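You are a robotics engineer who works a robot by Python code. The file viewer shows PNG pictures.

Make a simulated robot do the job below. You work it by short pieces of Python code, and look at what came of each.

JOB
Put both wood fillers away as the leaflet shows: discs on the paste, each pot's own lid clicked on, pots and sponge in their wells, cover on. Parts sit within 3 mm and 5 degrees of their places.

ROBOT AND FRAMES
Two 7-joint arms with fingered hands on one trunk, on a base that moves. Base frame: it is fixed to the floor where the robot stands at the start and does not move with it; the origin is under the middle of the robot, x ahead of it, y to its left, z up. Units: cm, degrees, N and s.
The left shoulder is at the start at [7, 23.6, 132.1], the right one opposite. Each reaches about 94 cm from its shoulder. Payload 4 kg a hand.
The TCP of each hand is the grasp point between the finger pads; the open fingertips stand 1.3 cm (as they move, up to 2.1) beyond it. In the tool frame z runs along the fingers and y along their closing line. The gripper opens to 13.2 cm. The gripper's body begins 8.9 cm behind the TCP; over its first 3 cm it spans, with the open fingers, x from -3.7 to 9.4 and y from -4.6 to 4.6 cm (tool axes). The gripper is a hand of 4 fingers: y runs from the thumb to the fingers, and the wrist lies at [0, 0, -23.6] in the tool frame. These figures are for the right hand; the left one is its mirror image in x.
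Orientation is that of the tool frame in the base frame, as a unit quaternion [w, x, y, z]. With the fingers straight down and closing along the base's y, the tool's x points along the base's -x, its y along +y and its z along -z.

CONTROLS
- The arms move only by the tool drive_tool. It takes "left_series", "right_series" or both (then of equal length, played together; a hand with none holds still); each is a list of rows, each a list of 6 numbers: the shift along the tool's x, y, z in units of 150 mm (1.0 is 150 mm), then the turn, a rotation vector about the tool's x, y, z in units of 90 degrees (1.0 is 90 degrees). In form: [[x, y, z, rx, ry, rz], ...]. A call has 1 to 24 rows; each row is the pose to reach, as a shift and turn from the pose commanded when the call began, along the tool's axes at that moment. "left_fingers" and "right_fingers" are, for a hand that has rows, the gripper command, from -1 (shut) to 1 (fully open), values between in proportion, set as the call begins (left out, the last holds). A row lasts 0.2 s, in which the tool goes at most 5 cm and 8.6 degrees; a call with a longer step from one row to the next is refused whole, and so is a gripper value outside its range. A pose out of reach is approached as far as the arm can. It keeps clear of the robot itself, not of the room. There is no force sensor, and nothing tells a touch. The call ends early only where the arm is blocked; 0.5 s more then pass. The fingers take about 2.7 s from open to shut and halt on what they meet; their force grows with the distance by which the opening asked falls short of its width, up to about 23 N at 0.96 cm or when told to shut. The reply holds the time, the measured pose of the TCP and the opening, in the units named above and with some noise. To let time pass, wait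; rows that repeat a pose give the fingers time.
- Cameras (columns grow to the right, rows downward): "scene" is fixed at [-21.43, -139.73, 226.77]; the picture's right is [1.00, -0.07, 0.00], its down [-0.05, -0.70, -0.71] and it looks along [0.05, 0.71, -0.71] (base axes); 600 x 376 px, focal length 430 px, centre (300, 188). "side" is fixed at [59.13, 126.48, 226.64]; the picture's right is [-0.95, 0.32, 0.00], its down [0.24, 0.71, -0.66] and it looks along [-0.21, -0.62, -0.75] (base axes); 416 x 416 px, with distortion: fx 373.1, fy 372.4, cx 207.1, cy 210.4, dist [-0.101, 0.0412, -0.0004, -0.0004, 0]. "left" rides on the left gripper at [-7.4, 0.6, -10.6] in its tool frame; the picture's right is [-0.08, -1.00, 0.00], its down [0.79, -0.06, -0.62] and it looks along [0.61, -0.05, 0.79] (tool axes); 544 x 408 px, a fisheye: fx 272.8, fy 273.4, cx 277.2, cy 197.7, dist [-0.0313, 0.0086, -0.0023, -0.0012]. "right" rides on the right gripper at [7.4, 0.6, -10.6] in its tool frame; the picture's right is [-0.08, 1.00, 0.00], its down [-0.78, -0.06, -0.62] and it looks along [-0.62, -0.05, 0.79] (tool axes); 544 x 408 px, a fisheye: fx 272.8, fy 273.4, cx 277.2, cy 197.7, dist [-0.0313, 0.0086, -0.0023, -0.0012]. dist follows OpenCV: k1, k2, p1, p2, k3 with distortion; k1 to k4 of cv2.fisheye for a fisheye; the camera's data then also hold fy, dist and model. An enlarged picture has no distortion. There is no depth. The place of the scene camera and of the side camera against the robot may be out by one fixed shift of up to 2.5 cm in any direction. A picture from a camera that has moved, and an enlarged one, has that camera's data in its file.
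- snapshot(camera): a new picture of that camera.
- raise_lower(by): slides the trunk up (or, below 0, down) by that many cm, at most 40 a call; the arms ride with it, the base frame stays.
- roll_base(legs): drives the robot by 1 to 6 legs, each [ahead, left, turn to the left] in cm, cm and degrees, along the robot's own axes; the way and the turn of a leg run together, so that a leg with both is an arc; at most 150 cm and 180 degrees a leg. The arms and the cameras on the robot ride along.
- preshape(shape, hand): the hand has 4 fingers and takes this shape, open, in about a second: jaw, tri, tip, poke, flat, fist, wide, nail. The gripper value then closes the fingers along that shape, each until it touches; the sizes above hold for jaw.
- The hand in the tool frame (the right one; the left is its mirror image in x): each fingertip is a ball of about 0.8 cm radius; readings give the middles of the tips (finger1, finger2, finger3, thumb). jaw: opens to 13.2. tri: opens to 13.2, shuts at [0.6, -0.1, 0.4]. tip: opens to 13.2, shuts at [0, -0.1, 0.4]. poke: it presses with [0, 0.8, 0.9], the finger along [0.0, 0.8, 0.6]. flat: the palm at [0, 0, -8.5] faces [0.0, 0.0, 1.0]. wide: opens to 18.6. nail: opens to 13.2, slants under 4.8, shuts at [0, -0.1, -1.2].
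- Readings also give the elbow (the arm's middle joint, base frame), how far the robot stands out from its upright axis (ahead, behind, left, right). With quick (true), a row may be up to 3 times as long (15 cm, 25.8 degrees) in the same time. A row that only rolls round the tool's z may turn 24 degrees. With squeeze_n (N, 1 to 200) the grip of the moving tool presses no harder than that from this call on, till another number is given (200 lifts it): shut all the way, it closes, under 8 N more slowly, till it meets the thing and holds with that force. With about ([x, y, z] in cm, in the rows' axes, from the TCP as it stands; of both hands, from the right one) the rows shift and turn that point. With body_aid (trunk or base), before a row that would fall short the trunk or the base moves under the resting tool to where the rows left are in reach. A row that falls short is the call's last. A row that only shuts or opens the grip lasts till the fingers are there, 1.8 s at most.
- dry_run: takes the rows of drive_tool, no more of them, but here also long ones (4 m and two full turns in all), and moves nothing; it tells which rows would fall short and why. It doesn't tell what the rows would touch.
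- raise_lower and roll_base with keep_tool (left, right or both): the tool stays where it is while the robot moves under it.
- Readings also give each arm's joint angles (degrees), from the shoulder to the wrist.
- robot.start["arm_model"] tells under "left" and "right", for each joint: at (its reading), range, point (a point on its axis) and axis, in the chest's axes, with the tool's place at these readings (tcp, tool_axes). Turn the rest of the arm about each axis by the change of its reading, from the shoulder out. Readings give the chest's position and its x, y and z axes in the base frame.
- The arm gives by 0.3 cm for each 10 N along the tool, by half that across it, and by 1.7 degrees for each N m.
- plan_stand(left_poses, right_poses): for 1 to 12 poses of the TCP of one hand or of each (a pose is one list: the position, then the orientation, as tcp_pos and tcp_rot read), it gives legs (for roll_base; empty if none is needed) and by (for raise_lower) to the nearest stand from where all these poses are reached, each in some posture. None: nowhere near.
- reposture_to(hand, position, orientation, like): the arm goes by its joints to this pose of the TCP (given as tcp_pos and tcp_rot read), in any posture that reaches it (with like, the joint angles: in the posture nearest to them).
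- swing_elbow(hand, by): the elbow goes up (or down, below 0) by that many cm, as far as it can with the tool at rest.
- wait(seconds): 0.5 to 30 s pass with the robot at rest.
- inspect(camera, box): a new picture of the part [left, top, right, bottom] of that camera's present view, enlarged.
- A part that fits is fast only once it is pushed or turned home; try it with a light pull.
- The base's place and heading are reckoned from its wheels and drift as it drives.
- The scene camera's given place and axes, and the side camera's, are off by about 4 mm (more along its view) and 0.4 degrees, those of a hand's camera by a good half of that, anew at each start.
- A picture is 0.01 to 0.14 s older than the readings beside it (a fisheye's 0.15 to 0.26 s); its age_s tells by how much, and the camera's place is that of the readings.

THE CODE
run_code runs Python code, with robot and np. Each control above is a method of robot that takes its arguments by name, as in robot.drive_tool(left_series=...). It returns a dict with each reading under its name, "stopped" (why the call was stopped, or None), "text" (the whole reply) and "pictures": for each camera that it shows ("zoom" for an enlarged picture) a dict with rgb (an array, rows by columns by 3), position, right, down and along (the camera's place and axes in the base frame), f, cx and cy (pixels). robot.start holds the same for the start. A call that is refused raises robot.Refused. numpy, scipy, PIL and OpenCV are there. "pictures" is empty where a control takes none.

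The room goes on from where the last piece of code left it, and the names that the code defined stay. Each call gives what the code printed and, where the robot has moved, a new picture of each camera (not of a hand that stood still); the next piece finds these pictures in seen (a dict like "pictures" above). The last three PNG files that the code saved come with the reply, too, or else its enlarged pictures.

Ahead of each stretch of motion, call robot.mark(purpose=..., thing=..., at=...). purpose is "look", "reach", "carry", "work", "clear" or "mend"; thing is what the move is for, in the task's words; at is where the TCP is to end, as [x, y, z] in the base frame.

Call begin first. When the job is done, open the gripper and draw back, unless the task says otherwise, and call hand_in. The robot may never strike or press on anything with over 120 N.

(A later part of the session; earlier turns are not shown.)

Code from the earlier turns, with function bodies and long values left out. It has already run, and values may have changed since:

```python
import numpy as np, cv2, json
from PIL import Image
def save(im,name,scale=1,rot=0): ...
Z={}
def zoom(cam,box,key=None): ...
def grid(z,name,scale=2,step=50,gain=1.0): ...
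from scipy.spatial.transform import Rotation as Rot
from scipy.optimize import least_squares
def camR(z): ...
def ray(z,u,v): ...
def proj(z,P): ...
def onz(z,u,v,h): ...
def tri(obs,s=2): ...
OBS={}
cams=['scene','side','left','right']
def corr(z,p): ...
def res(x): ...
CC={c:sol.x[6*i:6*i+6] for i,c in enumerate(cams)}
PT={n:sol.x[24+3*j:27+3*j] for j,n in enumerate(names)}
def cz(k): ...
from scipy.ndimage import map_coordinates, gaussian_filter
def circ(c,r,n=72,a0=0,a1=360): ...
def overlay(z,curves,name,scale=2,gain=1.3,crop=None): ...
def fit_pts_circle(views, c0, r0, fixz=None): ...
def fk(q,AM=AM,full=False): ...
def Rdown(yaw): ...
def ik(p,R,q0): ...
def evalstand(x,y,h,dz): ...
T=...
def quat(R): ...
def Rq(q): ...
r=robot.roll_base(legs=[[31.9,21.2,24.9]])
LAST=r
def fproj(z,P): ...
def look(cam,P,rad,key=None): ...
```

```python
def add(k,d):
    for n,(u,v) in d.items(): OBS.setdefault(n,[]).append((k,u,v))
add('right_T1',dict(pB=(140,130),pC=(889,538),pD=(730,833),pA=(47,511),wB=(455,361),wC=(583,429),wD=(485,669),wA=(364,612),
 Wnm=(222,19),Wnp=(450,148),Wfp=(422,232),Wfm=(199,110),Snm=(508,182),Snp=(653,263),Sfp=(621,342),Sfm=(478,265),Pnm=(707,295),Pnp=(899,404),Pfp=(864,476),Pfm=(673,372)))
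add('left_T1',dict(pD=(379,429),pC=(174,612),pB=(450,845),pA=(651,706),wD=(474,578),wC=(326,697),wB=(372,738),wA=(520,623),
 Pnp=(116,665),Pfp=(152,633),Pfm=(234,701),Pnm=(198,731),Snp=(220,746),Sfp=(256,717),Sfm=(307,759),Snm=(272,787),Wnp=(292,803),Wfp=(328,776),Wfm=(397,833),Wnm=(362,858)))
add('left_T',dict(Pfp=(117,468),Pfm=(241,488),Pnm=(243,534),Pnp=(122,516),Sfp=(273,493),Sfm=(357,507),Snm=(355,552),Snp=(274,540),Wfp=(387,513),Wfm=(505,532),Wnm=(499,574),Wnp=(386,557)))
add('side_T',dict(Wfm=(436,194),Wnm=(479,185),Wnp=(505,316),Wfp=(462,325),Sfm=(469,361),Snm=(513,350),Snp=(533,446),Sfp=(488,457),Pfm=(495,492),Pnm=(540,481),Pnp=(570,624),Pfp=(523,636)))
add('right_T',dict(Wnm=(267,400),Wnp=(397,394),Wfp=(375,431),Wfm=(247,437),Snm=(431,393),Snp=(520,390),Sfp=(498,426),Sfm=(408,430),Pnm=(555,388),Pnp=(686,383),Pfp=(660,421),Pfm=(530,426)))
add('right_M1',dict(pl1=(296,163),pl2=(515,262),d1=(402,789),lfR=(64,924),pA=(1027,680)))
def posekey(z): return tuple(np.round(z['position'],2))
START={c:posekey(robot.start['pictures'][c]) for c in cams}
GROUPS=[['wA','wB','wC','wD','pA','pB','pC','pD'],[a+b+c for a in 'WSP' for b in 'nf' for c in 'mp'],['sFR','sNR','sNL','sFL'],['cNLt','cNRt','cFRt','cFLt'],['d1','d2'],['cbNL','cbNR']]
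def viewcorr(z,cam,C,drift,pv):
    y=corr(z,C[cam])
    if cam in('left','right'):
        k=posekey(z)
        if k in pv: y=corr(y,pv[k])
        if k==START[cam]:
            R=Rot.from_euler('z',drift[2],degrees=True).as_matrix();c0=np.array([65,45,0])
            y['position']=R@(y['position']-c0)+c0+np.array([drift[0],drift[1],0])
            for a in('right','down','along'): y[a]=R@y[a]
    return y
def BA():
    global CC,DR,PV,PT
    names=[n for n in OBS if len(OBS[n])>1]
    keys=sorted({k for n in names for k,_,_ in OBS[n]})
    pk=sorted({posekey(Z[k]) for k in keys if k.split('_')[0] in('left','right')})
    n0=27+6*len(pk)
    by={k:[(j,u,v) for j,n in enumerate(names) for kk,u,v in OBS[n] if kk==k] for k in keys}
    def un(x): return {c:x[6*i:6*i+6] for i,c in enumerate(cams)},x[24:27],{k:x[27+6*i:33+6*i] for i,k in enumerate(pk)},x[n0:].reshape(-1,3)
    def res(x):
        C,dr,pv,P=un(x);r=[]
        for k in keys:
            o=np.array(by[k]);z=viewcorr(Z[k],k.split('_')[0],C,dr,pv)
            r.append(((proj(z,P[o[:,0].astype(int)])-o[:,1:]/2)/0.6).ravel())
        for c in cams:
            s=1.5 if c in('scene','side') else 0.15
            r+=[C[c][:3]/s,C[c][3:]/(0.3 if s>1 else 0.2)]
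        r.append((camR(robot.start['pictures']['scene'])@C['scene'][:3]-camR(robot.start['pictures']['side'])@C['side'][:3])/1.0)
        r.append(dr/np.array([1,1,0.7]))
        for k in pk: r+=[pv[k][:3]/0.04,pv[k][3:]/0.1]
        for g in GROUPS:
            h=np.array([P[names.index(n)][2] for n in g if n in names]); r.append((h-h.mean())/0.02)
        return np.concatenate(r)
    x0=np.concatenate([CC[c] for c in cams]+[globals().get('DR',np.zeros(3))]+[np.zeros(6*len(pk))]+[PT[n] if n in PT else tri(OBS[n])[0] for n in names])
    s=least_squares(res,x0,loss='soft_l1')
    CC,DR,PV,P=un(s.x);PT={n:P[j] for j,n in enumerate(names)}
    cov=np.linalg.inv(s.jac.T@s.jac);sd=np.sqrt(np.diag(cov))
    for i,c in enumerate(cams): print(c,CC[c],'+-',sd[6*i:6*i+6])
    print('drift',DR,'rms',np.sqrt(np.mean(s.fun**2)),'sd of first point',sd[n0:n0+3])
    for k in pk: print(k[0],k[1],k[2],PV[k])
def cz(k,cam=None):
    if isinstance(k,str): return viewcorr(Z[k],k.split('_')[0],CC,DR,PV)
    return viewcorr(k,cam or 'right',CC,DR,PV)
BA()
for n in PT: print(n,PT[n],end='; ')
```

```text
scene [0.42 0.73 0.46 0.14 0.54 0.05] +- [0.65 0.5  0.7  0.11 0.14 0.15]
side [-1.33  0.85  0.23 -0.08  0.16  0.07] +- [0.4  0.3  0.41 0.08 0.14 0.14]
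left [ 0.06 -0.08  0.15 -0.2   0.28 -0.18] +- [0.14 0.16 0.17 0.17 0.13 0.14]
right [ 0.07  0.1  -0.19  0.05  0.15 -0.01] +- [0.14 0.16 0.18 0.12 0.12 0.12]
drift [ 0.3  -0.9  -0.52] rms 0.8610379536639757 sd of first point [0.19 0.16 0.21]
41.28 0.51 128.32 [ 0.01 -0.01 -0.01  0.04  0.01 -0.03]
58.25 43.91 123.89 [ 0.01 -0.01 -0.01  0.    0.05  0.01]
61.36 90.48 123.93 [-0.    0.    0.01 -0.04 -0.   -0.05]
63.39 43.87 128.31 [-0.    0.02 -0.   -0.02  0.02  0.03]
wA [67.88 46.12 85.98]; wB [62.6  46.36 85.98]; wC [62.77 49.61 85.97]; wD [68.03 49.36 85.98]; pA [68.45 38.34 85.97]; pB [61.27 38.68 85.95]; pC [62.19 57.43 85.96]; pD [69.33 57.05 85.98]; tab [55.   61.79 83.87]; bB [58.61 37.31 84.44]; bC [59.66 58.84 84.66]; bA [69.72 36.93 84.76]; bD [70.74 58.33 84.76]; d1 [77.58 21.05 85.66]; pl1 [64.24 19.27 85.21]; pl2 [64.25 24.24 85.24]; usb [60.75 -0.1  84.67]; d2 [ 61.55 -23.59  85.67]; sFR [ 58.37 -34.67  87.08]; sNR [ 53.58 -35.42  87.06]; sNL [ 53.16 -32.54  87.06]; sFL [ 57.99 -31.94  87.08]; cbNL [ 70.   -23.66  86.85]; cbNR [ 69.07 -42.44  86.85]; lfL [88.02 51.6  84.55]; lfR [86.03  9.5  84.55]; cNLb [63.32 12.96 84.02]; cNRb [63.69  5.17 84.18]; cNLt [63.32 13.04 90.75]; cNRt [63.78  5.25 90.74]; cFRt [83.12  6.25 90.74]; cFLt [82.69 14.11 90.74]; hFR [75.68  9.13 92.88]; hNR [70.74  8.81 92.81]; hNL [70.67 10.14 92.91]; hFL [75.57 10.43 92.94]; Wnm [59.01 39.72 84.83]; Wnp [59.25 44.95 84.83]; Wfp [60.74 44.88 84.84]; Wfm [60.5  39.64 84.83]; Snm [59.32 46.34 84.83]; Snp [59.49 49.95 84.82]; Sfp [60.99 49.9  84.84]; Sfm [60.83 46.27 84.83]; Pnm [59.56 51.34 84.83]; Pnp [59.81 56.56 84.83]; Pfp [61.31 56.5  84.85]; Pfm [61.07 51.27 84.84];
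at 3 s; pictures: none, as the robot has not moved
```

```python
def edges(z,C,T,w=4,mode='abs',ch=None,sig=0.7):
    # C: 3D points, T: 3D outward directions ; returns edge pixel, normal, strength
    im=z['rgb'].astype(float); H,W=im.shape[:2]
    im=np.stack([gaussian_filter(im[...,i],sig) for i in range(3)],-1)
    p=proj(z,C[0]); tq=proj(z,C[0]+0.01*C[1])-p; tq/=np.linalg.norm(tq,axis=1)[:,None]
    n=np.stack([tq[:,1],-tq[:,0]],1); o=proj(z,C[0]+0.01*T)-p; n*=np.sign((n*o).sum(1))[:,None]
    s=np.arange(-w-1,w+1.01,0.25)
    S=p[:,None,:]+s[None,:,None]*n[:,None,:]
    V=np.stack([map_coordinates(im[...,i],[S[...,1]-0.5,S[...,0]-0.5],order=1,mode='nearest') for i in range(3)],-1)
    G=(V[:,4:]-V[:,:-4]);ss=s[2:-2]
    if ch is not None: g=G@np.array(ch,float)
    elif mode=='abs': g=np.linalg.norm(G,axis=2)
    elif mode=='down': g=-G.sum(2)/1.73
    else: g=G.sum(2)/1.73
    j=g.argmax(1);ok=(j>1)&(j<len(ss)-2)&(p[:,0]>w)&(p[:,0]<W-w)&(p[:,1]>w)&(p[:,1]<H-w)
    j=np.clip(j,2,len(ss)-3);i=np.arange(len(p));a,b,c=g[i,j-2],g[i,j],g[i,j+2]
    d=ss[j]+0.5*np.clip(0.5*(a-c)/(a-2*b+c-1e-9),-1,1)
    return p+d[:,None]*n,n,b*ok
def fitcirc(views,c0,r0,fixz=None,fixr=None,ws=(8,4,2.5),thr=4,n=120,name=None,verbose=True):
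    # views: list of dict(z=, mode=, arcs=[(a0,a1)], ch=)
    x=np.array(list(c0)+[r0],float)
    if fixz is not None:x[2]=fixz
    if fixr is not None:x[3]=fixr
    for w in ws:
        D=[]
        for v in views:
            t=np.radians(np.concatenate([np.arange(a,b,360/n) for a,b in v.get('arcs',[(0,360)])]))
            U=np.stack([np.cos(t),np.sin(t),0*t],1);Tn=np.stack([-np.sin(t),np.cos(t),0*t],1)
            e,nn,s=edges(v['z'],(x[:3]+x[3]*U,Tn),U,w*v.get('wk',1),v.get('mode','abs'),v.get('ch'))
            k=s>thr;D.append((v['z'],U[k],e[k],nn[k]))
        def f(y):
            r=[((proj(z,y[:3]+y[3]*U)-e)*nn).sum(1) for z,U,e,nn in D]
            if fixz is not None:r.append([(y[2]-fixz)*1e3])
            if fixr is not None:r.append([(y[3]-fixr)*1e3])
            return np.concatenate(r)
        s=least_squares(f,x,loss='cauchy',f_scale=max(0.5,w/5));x=s.x
    if verbose: print('circle',x.round(3),'med px',round(float(np.median(np.abs(s.fun))),2),'n',len(s.fun))
    if name:
        ims=[overlay(v['z'],[circ(x[:3],x[3])],None,scale=1 if len(views)>1 else 2) for v in views]
        H=max(i.shape[0] for i in ims);Image.fromarray(np.hstack([np.pad(i,((0,H-i.shape[0]),(0,0),(0,0))) for i in ims])).save(name)
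    return x
V=lambda k,**kw: dict(z=cz(k),**kw)
potW=fitcirc([V('right_M1',mode='down'),V('left_W1',mode='down',wk=1.5),V('left_T',mode='down',wk=.6)],[62.4,30.7,88.9],2.65,name='a.png')
potWi=fitcirc([V('right_M1',mode='up'),V('left_W1',mode='up',wk=1.5),V('left_T',mode='up',wk=.6)],potW[:3],2.4,ws=(3,2))
potP=fitcirc([V('right_P1',mode='down',wk=2),V('left_P1',mode='down',wk=2),V('side_P',mode='down',wk=.6)],[82.2,52.2,89.0],2.65,name='b.png')
potPi=fitcirc([V('right_P1',mode='up',wk=2),V('left_P1',mode='up',wk=2),V('side_P',mode='up',wk=.6)],potP[:3],2.4,ws=(3,2))
wellW=fitcirc([V('right_T1',mode='up'),V('left_T',mode='up',wk=.6)],[65.05,42.1,86],2.74,fixz=85.97,ws=(4,2.5),thr=2)
wellP=fitcirc([V('right_T1',mode='up'),V('left_T',mode='up',wk=.6)],[65.6,53.65,86],2.74,fixz=85.97,ws=(4,2.5),thr=2,name='c.png')
```

```text
circle [62.46 30.7  89.01  2.61] med px 0.16 n 357
circle [62.46 30.7  89.01  2.38] med px 0.2 n 360
circle [82.25 52.2  89.03  2.61] med px 0.15 n 360
circle [82.26 52.2  89.02  2.38] med px 0.17 n 360
circle [65.03 42.06 85.97  2.72] med px 0.17 n 241
circle [65.59 53.67 85.97  2.71] med px 0.22 n 241
at 3 s; pictures: a.png, b.png, c.png
```

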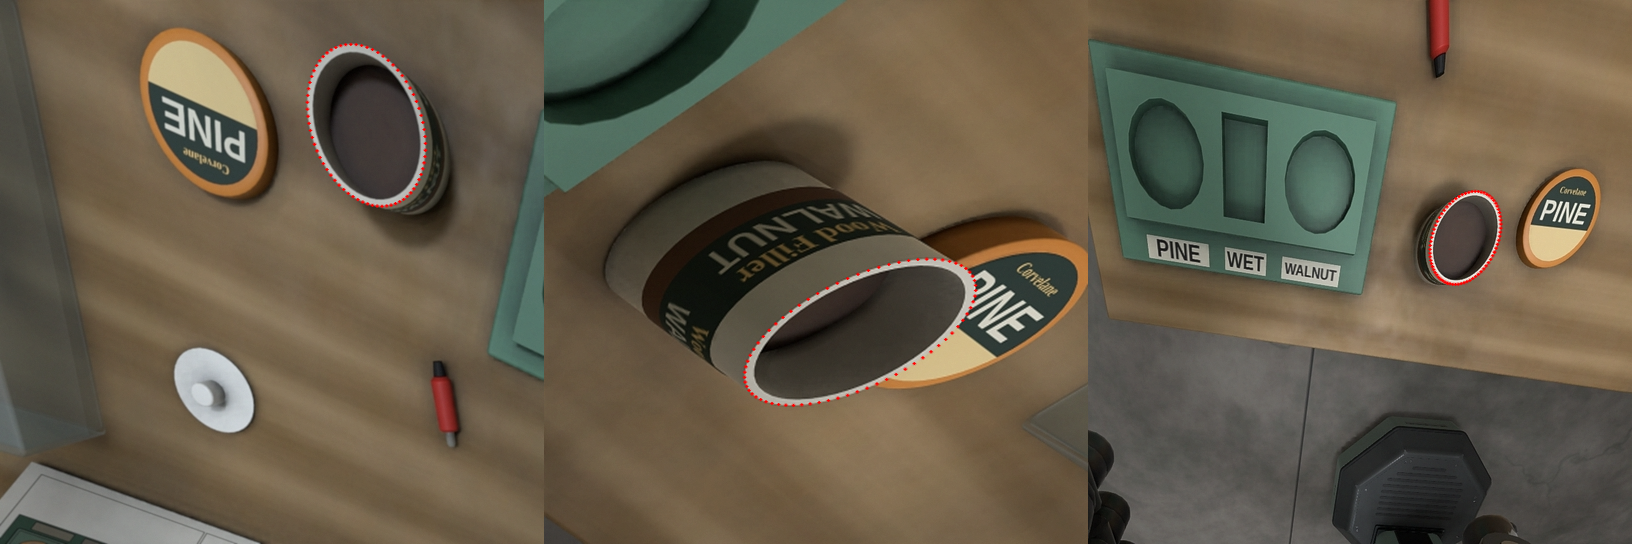

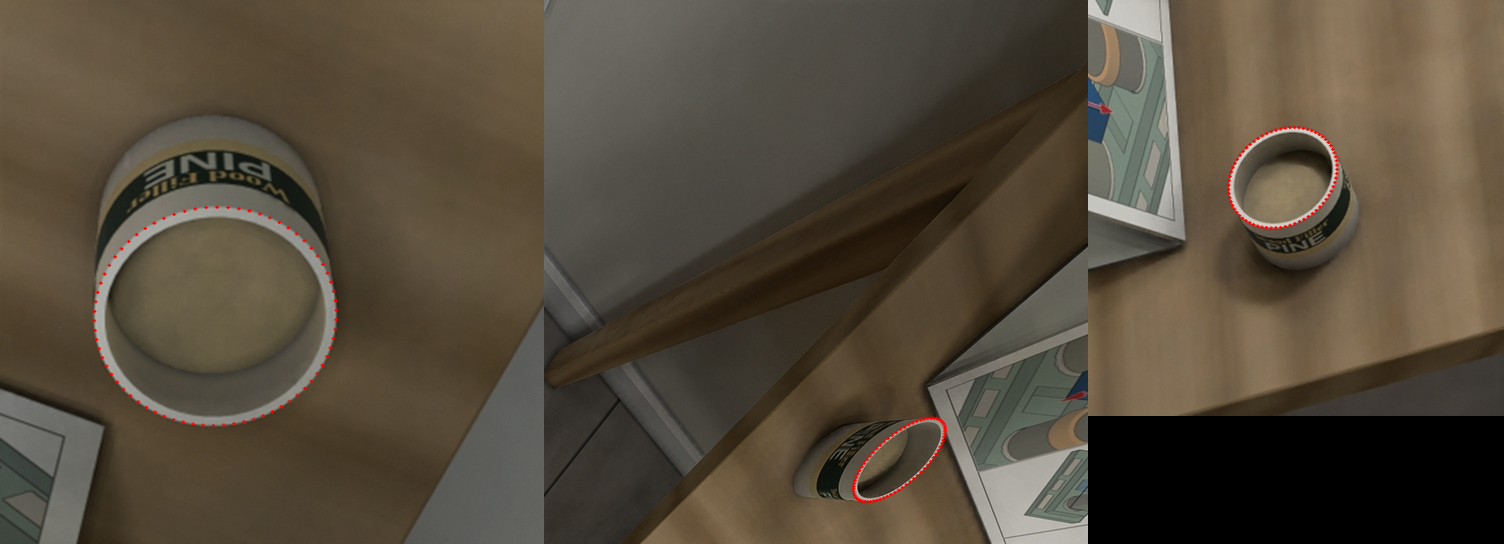

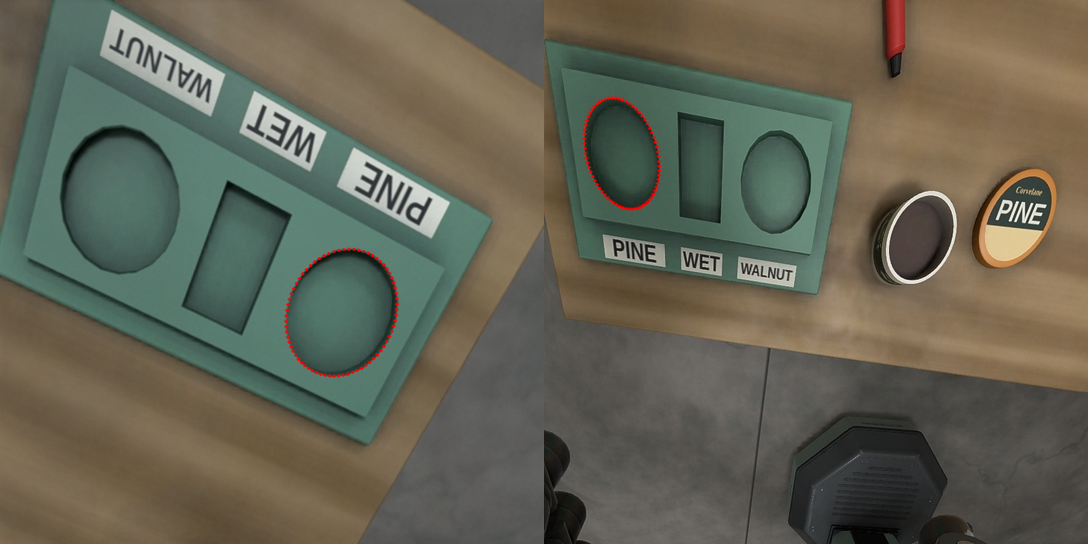

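```python
def level(z,c,r,uv):
    # height at which ray through uv (1x) is at radius r from axis c, far wall
    o,d=ray(z,*uv);a=d[:2]@d[:2];b=2*d[:2]@(o[:2]-c[:2]);cc=(o[:2]-c[:2])@(o[:2]-c[:2])-r*r
    t=(-b+np.array([-1,1])*np.sqrt(b*b-4*a*cc))/(2*a); return o[2]+t*d[2]
print('pine paste',level(cz('right_P1'),potP,2.38,(215,373)),level(cz('side_P'),potP,2.38,(200,151)),'pot bottom',level(cz('right_P1'),potP,2.6,(212,114)))
print('walnut paste',level(cz('right_M1'),potW,2.38,(663/2,225/2)),level(cz('side_M'),potW,2.38,(675/2,563/2)))
look('right',[77.6,21,85],4,'right_D1');look('right',[64.6,21.8,85],4,'right_L1')
zoom('right',[112,54,144,84],'right_D1')
d1=fitcirc([V('right_D1',mode='down',wk=2),V('left_M',mode='down'),V('side_M',mode='down')],[77.6,21.1,84.2],2.3,ws=(5,3,2),name='a.png')
k1=fitcirc([V('right_D1',mode='down',wk=2),V('left_M',mode='down'),V('side_M',mode='down')],[77.58,21.05,85.66],0.55,ws=(3,2),name='b.png')
lidP=fitcirc([V('right_M1',ch=[-1,0,0.3]),V('left_T',ch=[-1,0,0.3]),V('side_M',ch=[-1,0,.3])],[64.6,21.8,85.15],2.95,ws=(4,2),name='c.png')
```

```text
pine paste [95.63 87.06] [94.95 87.08] pot bottom [84.03 71.26]
walnut paste [99.54 86.86] [93.6 87. ]
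circle [77.63 21.   84.19  2.3 ] med px 0.26 n 360
circle [77.62 21.   85.55  0.61] med px 0.38 n 360
circle [64.63 21.77 85.12  2.92] med px 0.14 n 360
at 3 s; pictures: a.png, b.png, c.png
```

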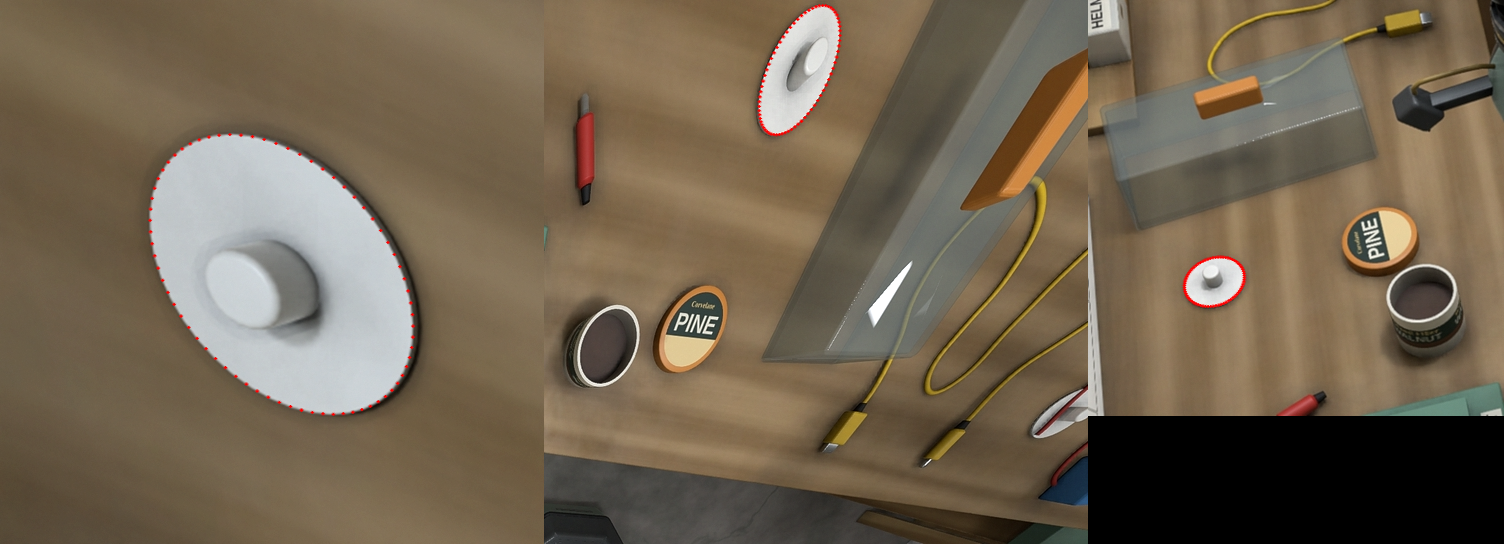

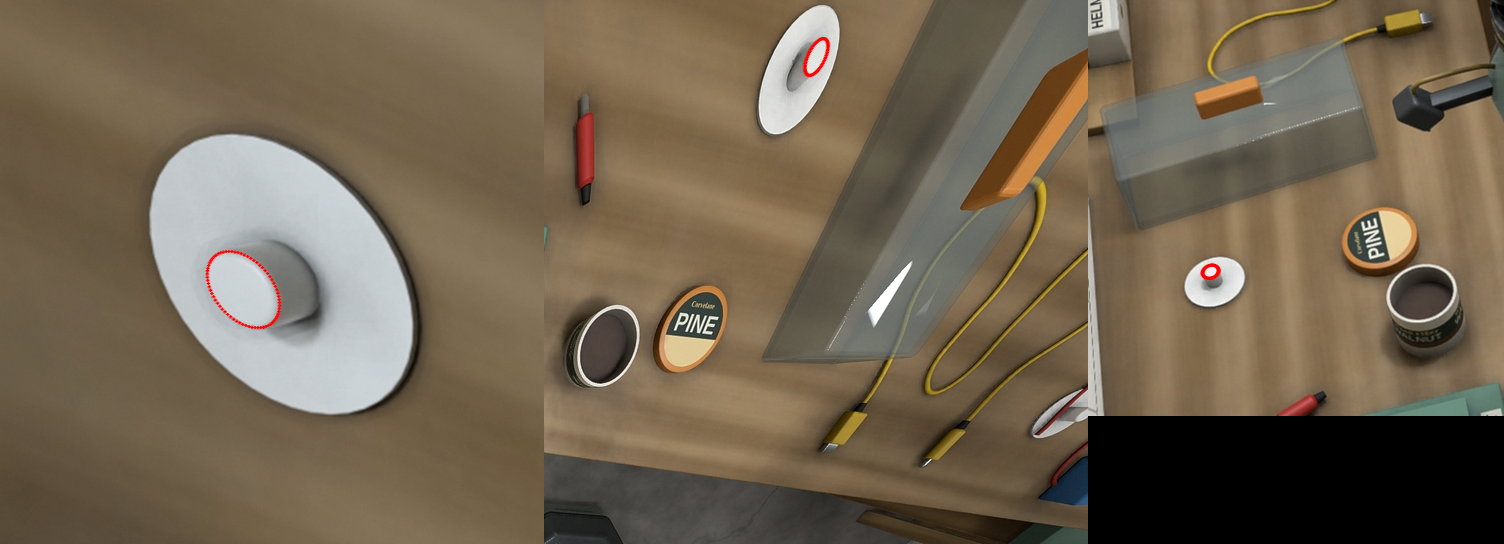

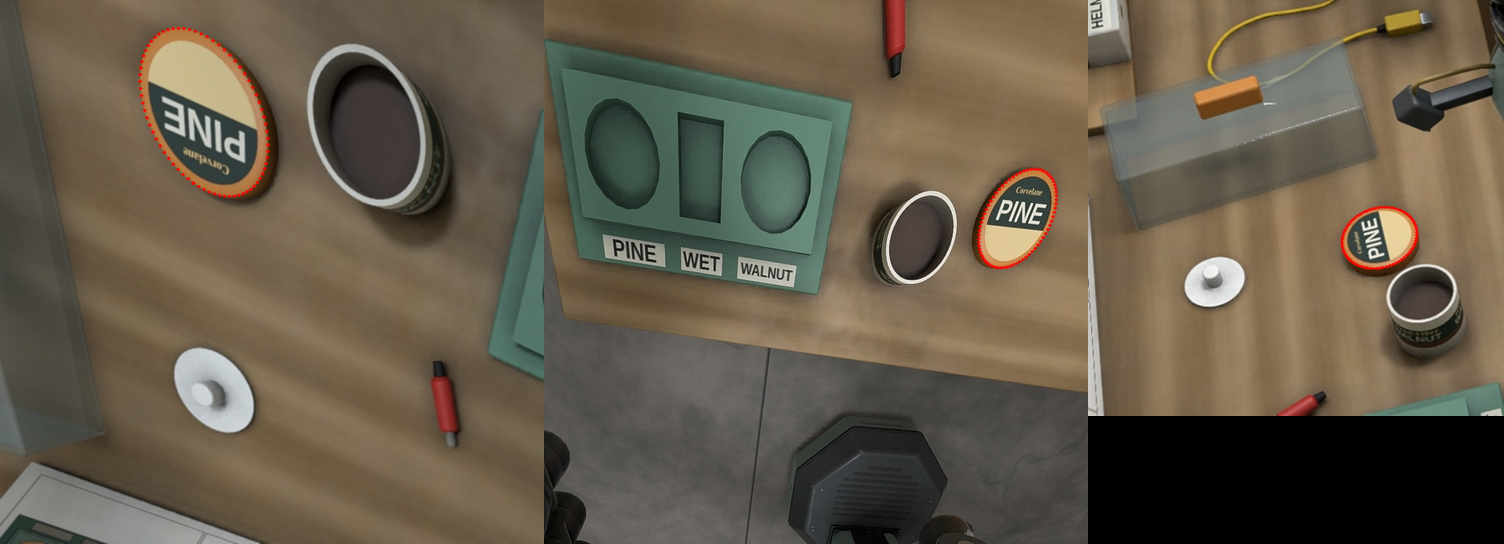

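```python
def cur(): return np.array(LAST['right_tcp_pos'],float),Rq(LAST['right_tcp_rot'])
def yawof(R): return np.degrees(np.arctan2(-R[0,1],R[1,1]))
def fillet(W,rad):
    W=[np.array(w,float) for w in W];out=[W[0]]
    for i in range(1,len(W)-1):
        a,b=W[i-1]-W[i],W[i+1]-W[i];la,lb=np.linalg.norm(a),np.linalg.norm(b)
        ra=rad[i-1] if hasattr(rad,'__len__') else rad
        p0=W[i]+a/la*min(ra,la*(1 if i==1 else .5));p2=W[i]+b/lb*min(ra,lb*(1 if i==len(W)-2 else .5))
        for t in np.linspace(0,1,12): out.append((1-t)**2*p0+2*t*(1-t)*W[i]+t*t*p2)
    out.append(W[-1]);return np.array(out)
def plan(W,R1=None,rad=5,vmax=4.2,acc=1.3,dec=1.0,rot=(0,1),nmin=1,p0=None,R0=None,wmax=7.5):
    if p0 is None: p0,R0=cur()
    P=fillet([p0]+list(W),rad);S=np.concatenate([[0],np.cumsum(np.linalg.norm(np.diff(P,axis=0),axis=1)+1e-9)]);L=S[-1]
    rv=np.zeros(3) if R1 is None else Rot.from_matrix(R0.T@R1).as_rotvec()
    s=np.linspace(0,L,2001);m=(s[1:]+s[:-1])/2
    v=np.minimum(vmax,np.minimum(np.sqrt(2*acc*m),np.sqrt(2*dec*(L-m))))
    t=np.concatenate([[0],np.cumsum(np.diff(s)/v)])
    def prof(x):
        x=np.clip((x-rot[0])/(rot[1]-rot[0]),0,1);e=0.2
        return np.where(x<e,x*x/(2*e),np.where(x>1-e,1-e-(1-x)**2/(2*e),x-e/2))/(1-e)
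    n=max(nmin,int(np.ceil(t[-1])),int(np.ceil(np.degrees(np.linalg.norm(rv))/wmax/0.8/(rot[1]-rot[0]))))
    x=np.arange(1,n+1)/n;si=np.interp(x*t[-1],t,s)
    pos=np.stack([np.interp(si,S,P[:,i]) for i in range(3)],1)
    rows=np.hstack([(pos-p0)@R0/15,np.outer(prof(x),rv)/(np.pi/2)])
    return rows,pos
def gapcmd(g): return float(np.clip(g/13.2*2-1,-1,1))
def report(r):
    p,R=cur();tilt=np.degrees(R[:2,2])
    print('t',r['t'],'stopped',r['stopped'],'tcp',p,'yaw %.2f'%yawof(R),'tilt',tilt,'gap',r['right_finger_gap'],'q',r['right_joint angles'],'chest z',r['chest position'][2]);print(' tips',r['right_fingertips'])
def drive(rows,g=None,quiet=False,**kw):
    global LAST
    if g is not None: kw['right_fingers']=gapcmd(g)
    r=robot.drive_tool(right_series=np.asarray(rows).tolist(),**kw);LAST=r
    if not quiet: report(r)
    if r['stopped']: print(r['text'])
    return r
def go(W,R1=None,g=None,kw={},hold=0,**pk):
    rows,pos=plan(W,R1,**pk)
    if hold: rows=np.vstack([rows]+[rows[-1:]]*hold)
    assert len(rows)<=24,len(rows)
    return drive(rows,g,**kw)
def dry(W,R1=None,**pk):
    rows,pos=plan(W,R1,**pk);print(len(rows),'rows');print(robot.dry_run(right_series=rows.tolist())['text']);return pos
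YAW=20.
W=[[potW[0],potW[1],101],[potW[0],potW[1],93.5]]
dry(W,Rdown(YAW),rad=7)
robot.mark(purpose='reach',thing='walnut pot',at=[potW[0],potW[1],88.9])
r=go(W,Rdown(YAW),g=7.6,rad=7)
```

```text
11 rows
every row is in reach
right fingertips at the last pose, as now bent (base frame): [[57.6, 36.7, 93.1], [59.8, 37.5, 93.1], [61.9, 38.3, 93.1], [64.9, 23.5, 93.2]]
t 6.8 stopped None tcp [62.23 30.38 93.72] yaw 20.04 tilt [-0.09 -0.13] gap 7.59 q [108.7, 22.3, -127.0, 132.6, -56.4, -5.8, 106.8] chest z 132.15
 tips [[2.34, 4.57, 0.5], [0.03, 4.65, 0.47], [-2.3, 4.58, 0.44], [-0.03, -4.78, 0.3]]
at 7 s; pictures: scene, right, side
```

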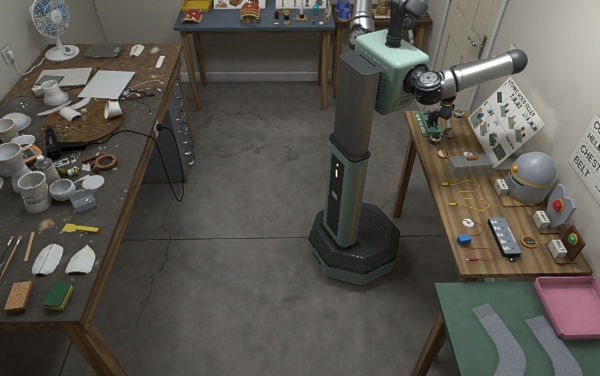

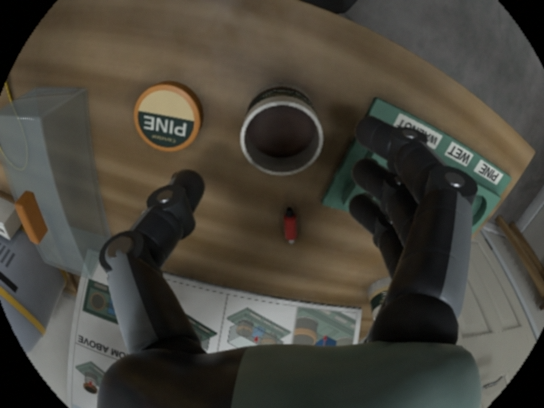

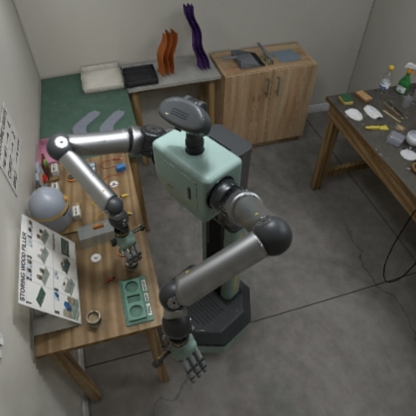

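```python
print(LAST['text'])
look('right',potW[:3],3.6,'right_W2')
x=fitcirc([V('right_W2',mode='down')],potW[:3],2.61,fixr=2.61,ws=(20,8,4,2.5),name='a.png')
look('right',[61,44,85],7,'right_T2');overlay(cz('right_T2'),[np.array(list(PT.values())),circ(wellW[:3],2.71)],'b.png')
look('right',lidP[:3],4,'right_L2');overlay(cz('right_L2'),[np.array(list(PT.values())),circ(lidP[:3],2.92)],'c.png');
```

```text
t: 6.8
left_tcp_pos: [54.82, 86.76, 113.22]
left_tcp_rot: [0.0, -0.208, 0.978, -0.001]
left_finger_gap: 13.17
left_shape: jaw
left_fingertips: [[-2.28, 7.5, 0.53], [0.03, 7.34, 0.53], [2.29, 7.4, 0.45], [0.03, -7.58, 0.36]]
left_joint angles: [-30.2, 134.3, 19.8, 100.1, -64.0, 33.2, -142.3]
left_elbow: [26.89, 79.2, 152.08]
right_tcp_pos: [62.23, 30.38, 93.72]
right_tcp_rot: [-0.001, -0.174, 0.985, -0.001]
right_finger_gap: 7.59
right_shape: jaw
right_fingertips: [[2.34, 4.57, 0.5], [0.03, 4.65, 0.47], [-2.3, 4.58, 0.44], [-0.03, -4.78, 0.3]]
right_joint angles: [108.7, 22.3, -127.0, 132.6, -56.4, -5.8, 106.8]
right_elbow: [75.56, 10.78, 140.71]
right joints allow a turn about the tool's z of: [60.0, -280.0]
trunk travel left (down, up): [-80.0, 14.0]
robot x, y, heading: [26.16, 26.67, 24.0]
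stands out: [60.9, 28.8, 56.1, 42.0]
chest position: [26.23, 26.9, 132.15]
chest axes: [[0.9137, 0.4065, -0.0033], [-0.4065, 0.9137, -0.0011], [0.0026, 0.0023, 1.0]]
circle [62.4  30.69 88.89  2.61] med px 0.13 n 119
at 7 s; pictures: a.png, b.png, c.png
```

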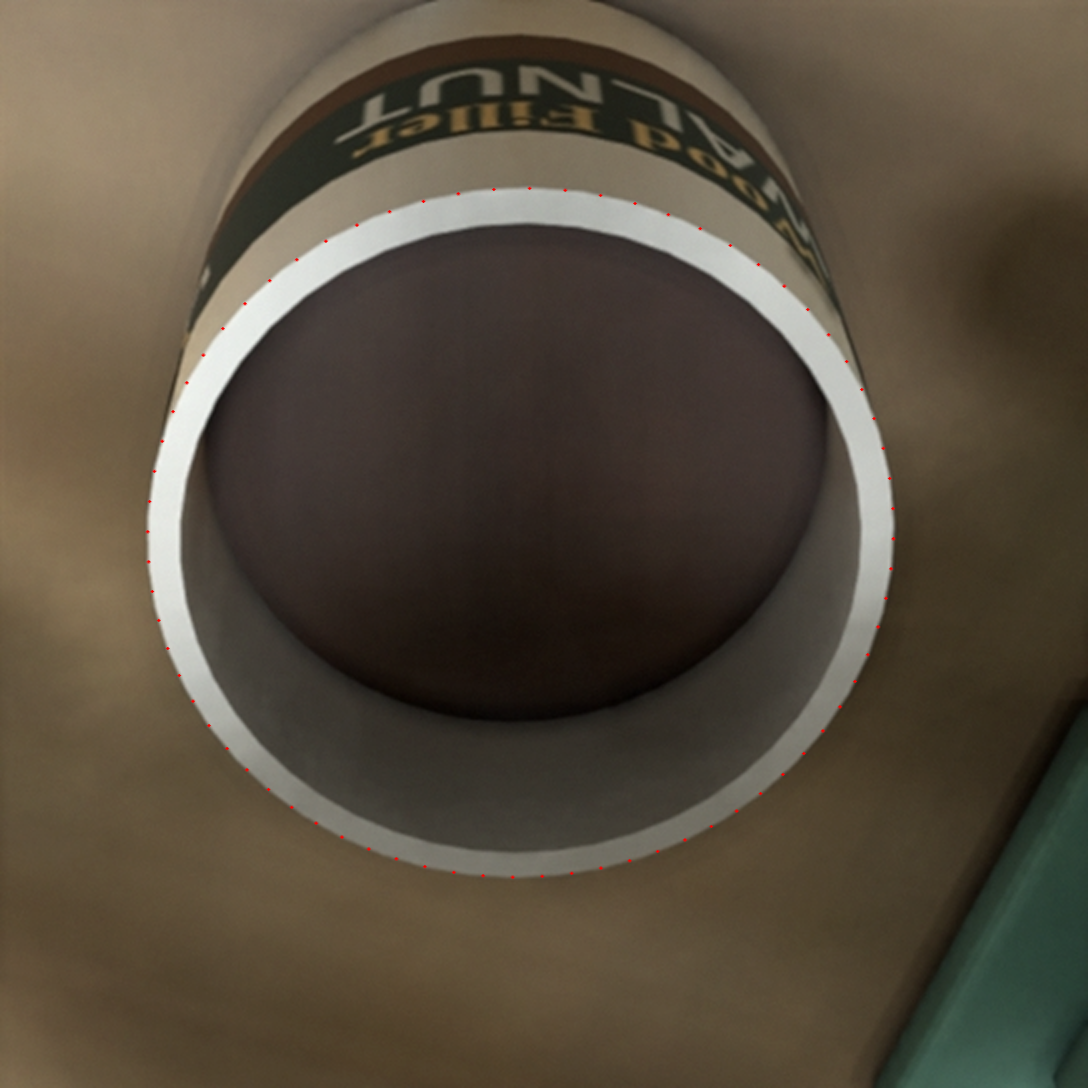

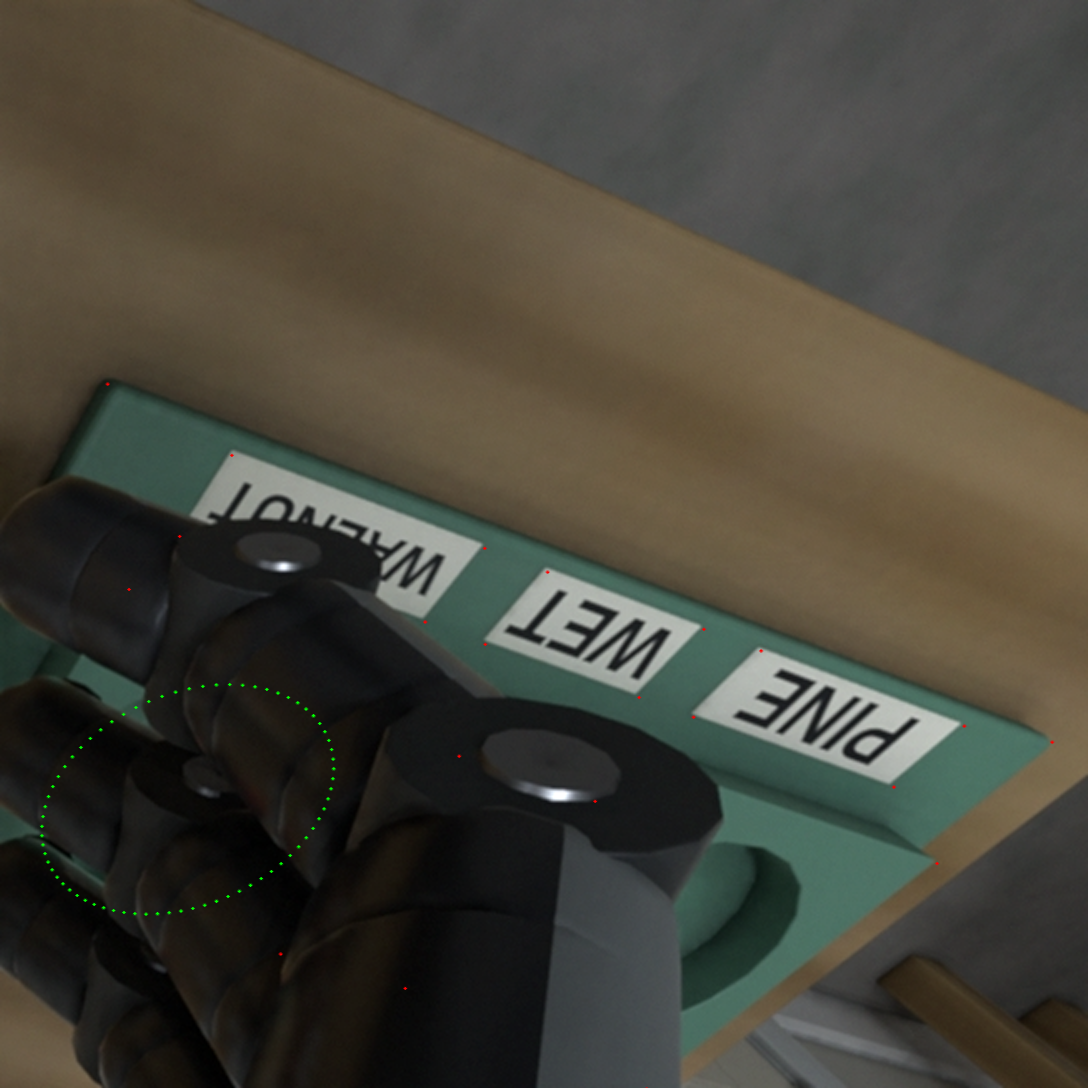

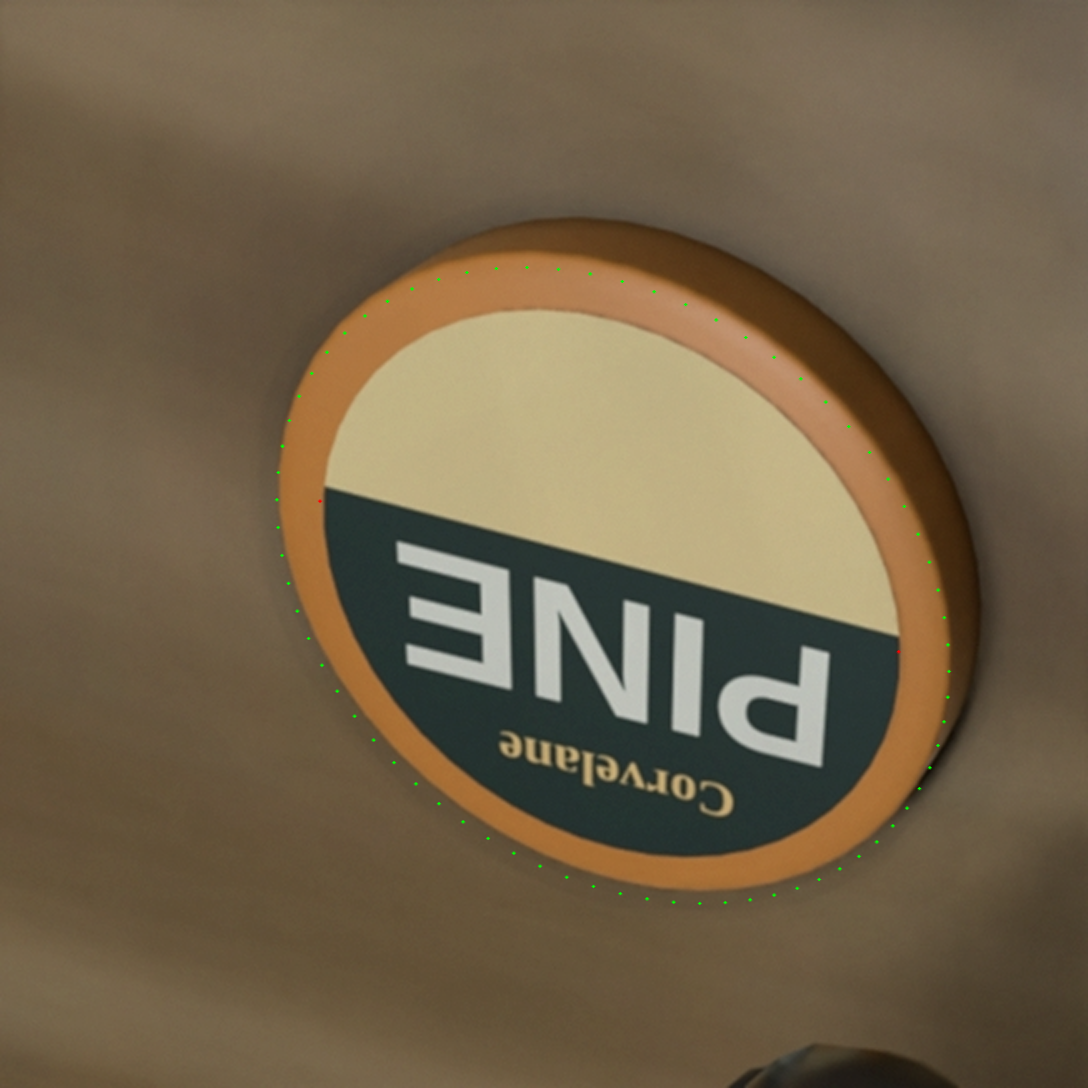

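```python
add('right_T2',dict(Wnm=(232,450),Wnp=(483,545),Wfp=(423,618),Snm=(547,568),Snp=(702,626),Sfp=(636,694),Sfm=(484,640),Pnm=(760,647),Pnp=(961,723),Pfp=(890,784),Pfm=(692,714),pC=(932,860)))
add('right_L2',dict(pl1=(325,487),pl2=(899,637)))
BA()
def balls(z,tips=None,r=0.8):
    p,R=cur();out=[]
    for t in (tips or LAST['right_fingertips']):
        c=p+R@np.array(t);d=c-z['position'];d/=np.linalg.norm(d);a=np.cross(d,[0.3,0.9,0.1]);a/=np.linalg.norm(a);b=np.cross(d,a)
        tt=np.linspace(0,2*np.pi,40);out.append(c+r*(np.outer(np.cos(tt),a)+np.outer(np.sin(tt),b)))
    return out
zoom('right',[140,100,420,260],'right_F2');z=cz('right_F2');overlay(z,balls(z),'a.png',gain=2)
p,R=cur()
look('left',p+[0,0,2],9,'left_F2');z=cz('left_F2');overlay(z,balls(z),'b.png',gain=1.6)
look('scene',p+[0,0,2],12,'scene_F2');z=cz('scene_F2');overlay(z,balls(z),'c.png',gain=1.6);
```

```text
scene [0.07 0.82 0.12 0.13 0.58 0.09] +- [0.62 0.49 0.54 0.11 0.14 0.14]
side [-1.36  0.86 -0.03 -0.08  0.21  0.1 ] +- [0.41 0.3  0.33 0.08 0.14 0.14]
left [ 0.02 -0.12  0.13 -0.21  0.26 -0.17] +- [0.12 0.18 0.17 0.16 0.13 0.14]
right [ 0.03  0.1  -0.21  0.05  0.16 -0.02] +- [0.12 0.16 0.19 0.11 0.11 0.11]
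drift [ 0.26 -0.96 -0.56] rms 0.8385524820221342 sd of first point [0.18 0.13 0.19]
41.28 0.51 128.32 [ 0.01 -0.01  0.    0.06 -0.01 -0.02]
55.3 28.26 104.18 [-0.01  0.01 -0.02 -0.04  0.03 -0.06]
58.25 43.91 123.89 [ 0.01 -0.01 -0.   -0.01  0.06  0.  ]
61.36 90.48 123.93 [-0.01 -0.    0.01 -0.03 -0.01 -0.04]
63.39 43.87 128.31 [ 0.    0.01  0.   -0.    0.01  0.1 ]
at 7 s; pictures: a.png, b.png, c.png
```

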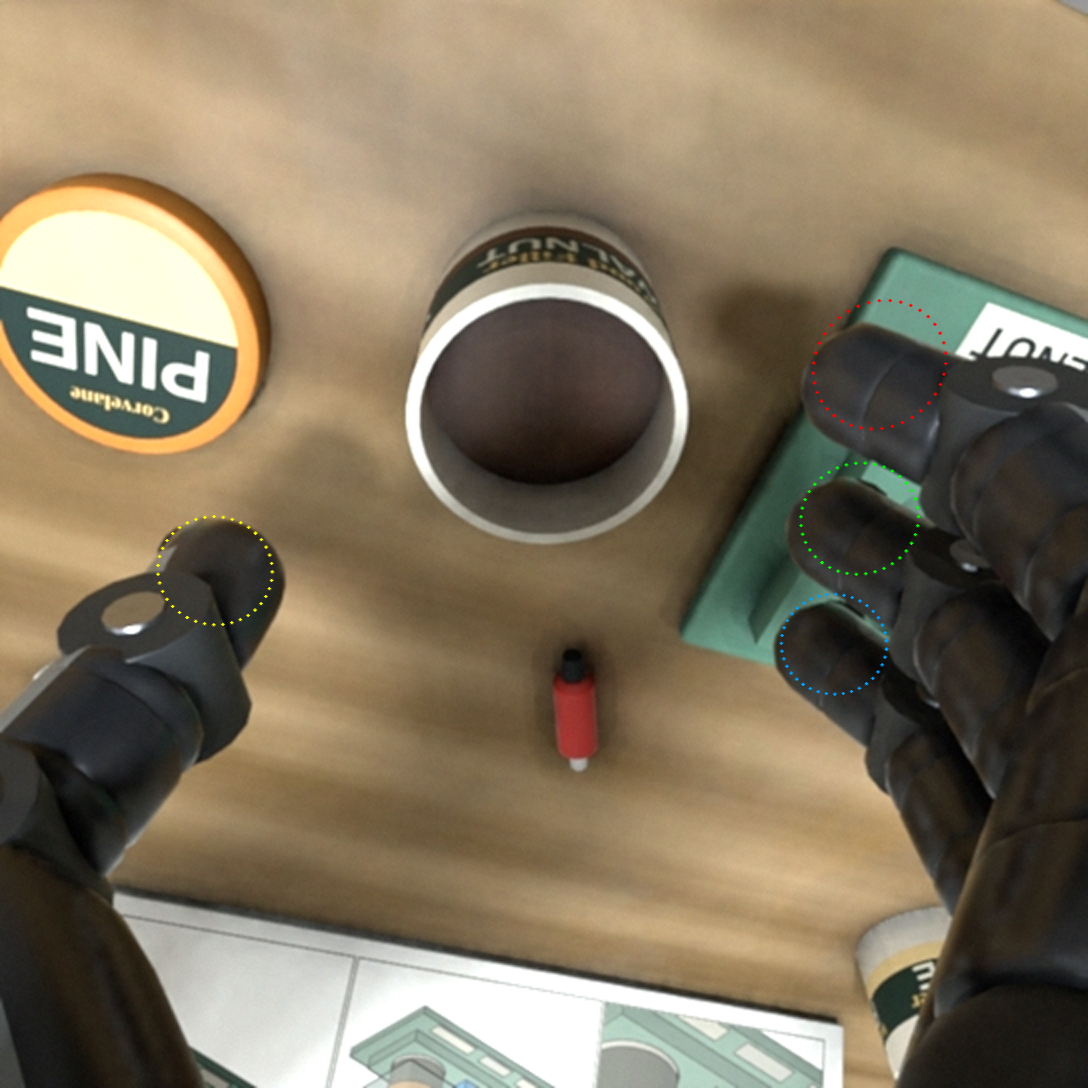

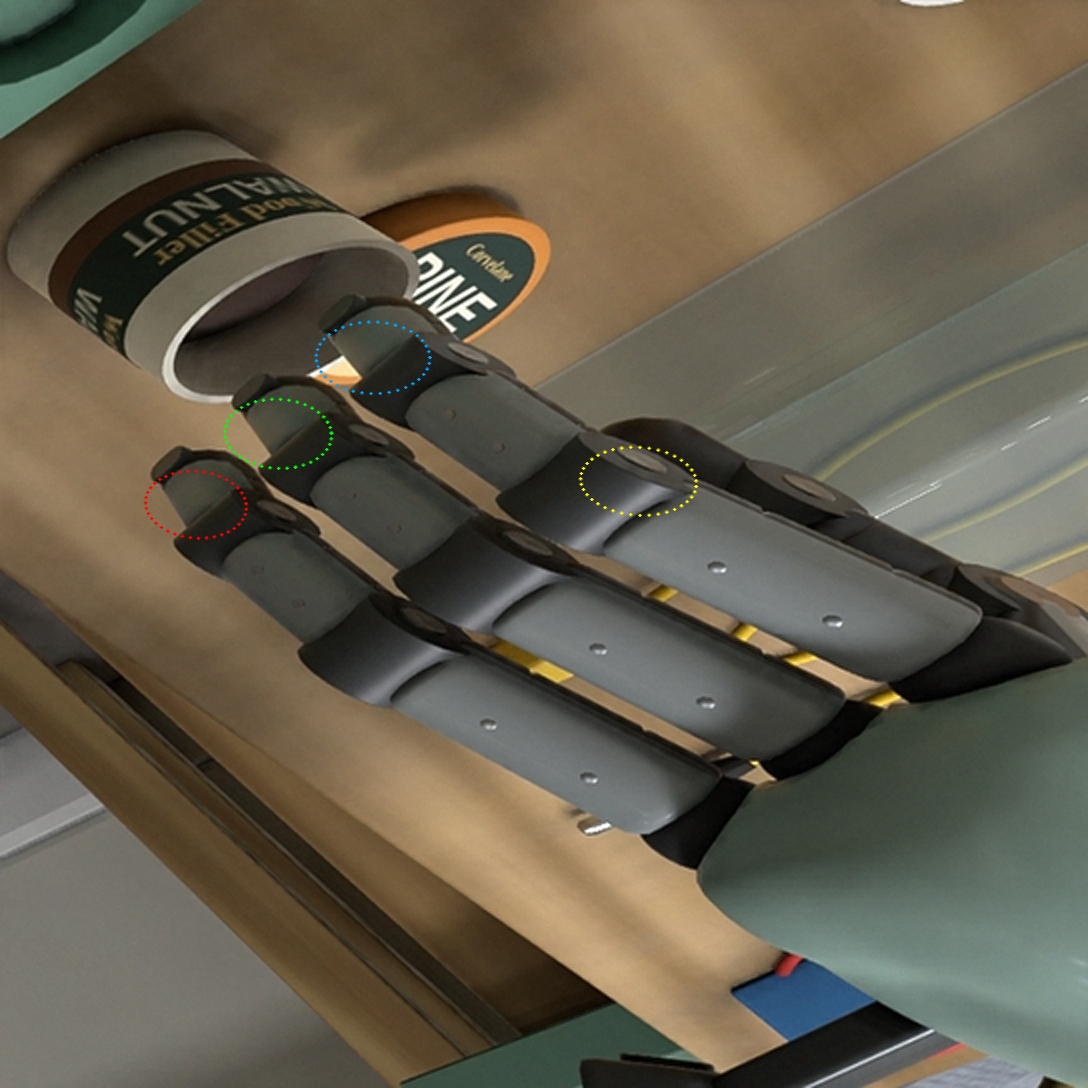

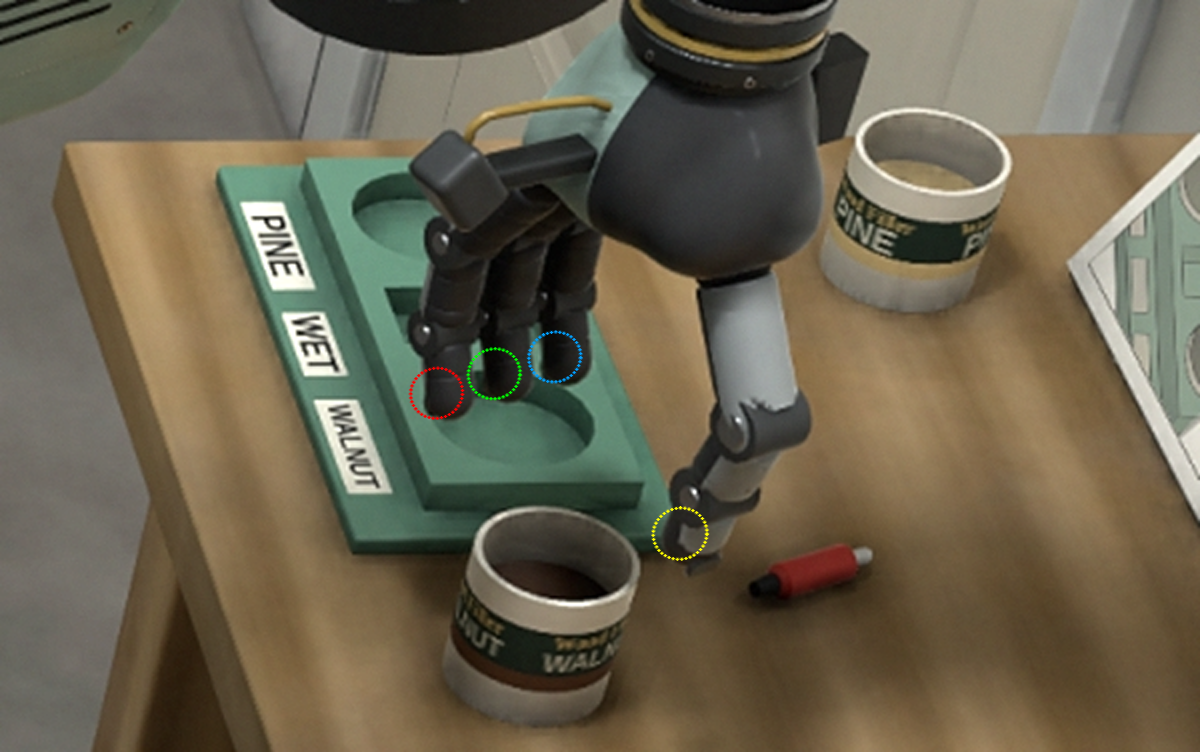

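```python
x=fitcirc([V('right_W2',mode='down')],potW[:3],2.61,fixr=2.61,ws=(20,8,4,2.5))
R=Rdown(YAW)
tgt=np.array([x[0],x[1],88.15])+R@np.array([0.2,0.1,0]);print(tgt)
robot.mark(purpose='reach',thing='walnut pot',at=tgt.tolist())
r=go([tgt+[0,0,2],tgt],R,rad=2,vmax=2.5,dec=0.7)
r=drive(np.zeros((1,6)),g=0,squeeze_n=12)
look('right',x[:3],4.5,'right_W3')
y=fitcirc([V('right_W3',mode='down')],x[:3],2.61,fixr=2.61,ws=(20,8,4,2.5),name='a.png')
p,R=cur();print('in tool',R.T@(y[:3]-p))
```

```text
circle [62.41 30.64 88.94  2.61] med px 0.12 n 120
[62.19 30.67 88.15]
t 8.1 stopped None tcp [62.11 30.55 88.  ] yaw 20.04 tilt [-0.09 -0.13] gap 7.59 q [98.5, 21.6, -127.6, 126.9, -56.9, -13.0, 102.7] chest z 131.97
 tips [[2.34, 4.57, 0.5], [0.03, 4.65, 0.47], [-2.3, 4.58, 0.44], [-0.03, -4.78, 0.3]]
t 10.0 stopped None tcp [62.2  30.68 88.03] yaw 20.04 tilt [-0.09 -0.13] gap 4.26 q [98.6, 21.6, -127.5, 126.9, -56.9, -13.0, 102.7] chest z 131.97
 tips [[2.38, 2.42, 0.58], [-0.04, 3.23, 0.58], [-2.27, 2.32, 0.47], [0.01, -3.54, 0.41]]
circle [62.28 30.63 88.94  2.61] med px 0.12 n 117
in tool [-0.05 -0.07 -0.91]
at 10 s; pictures: scene, right, side, a.png
```

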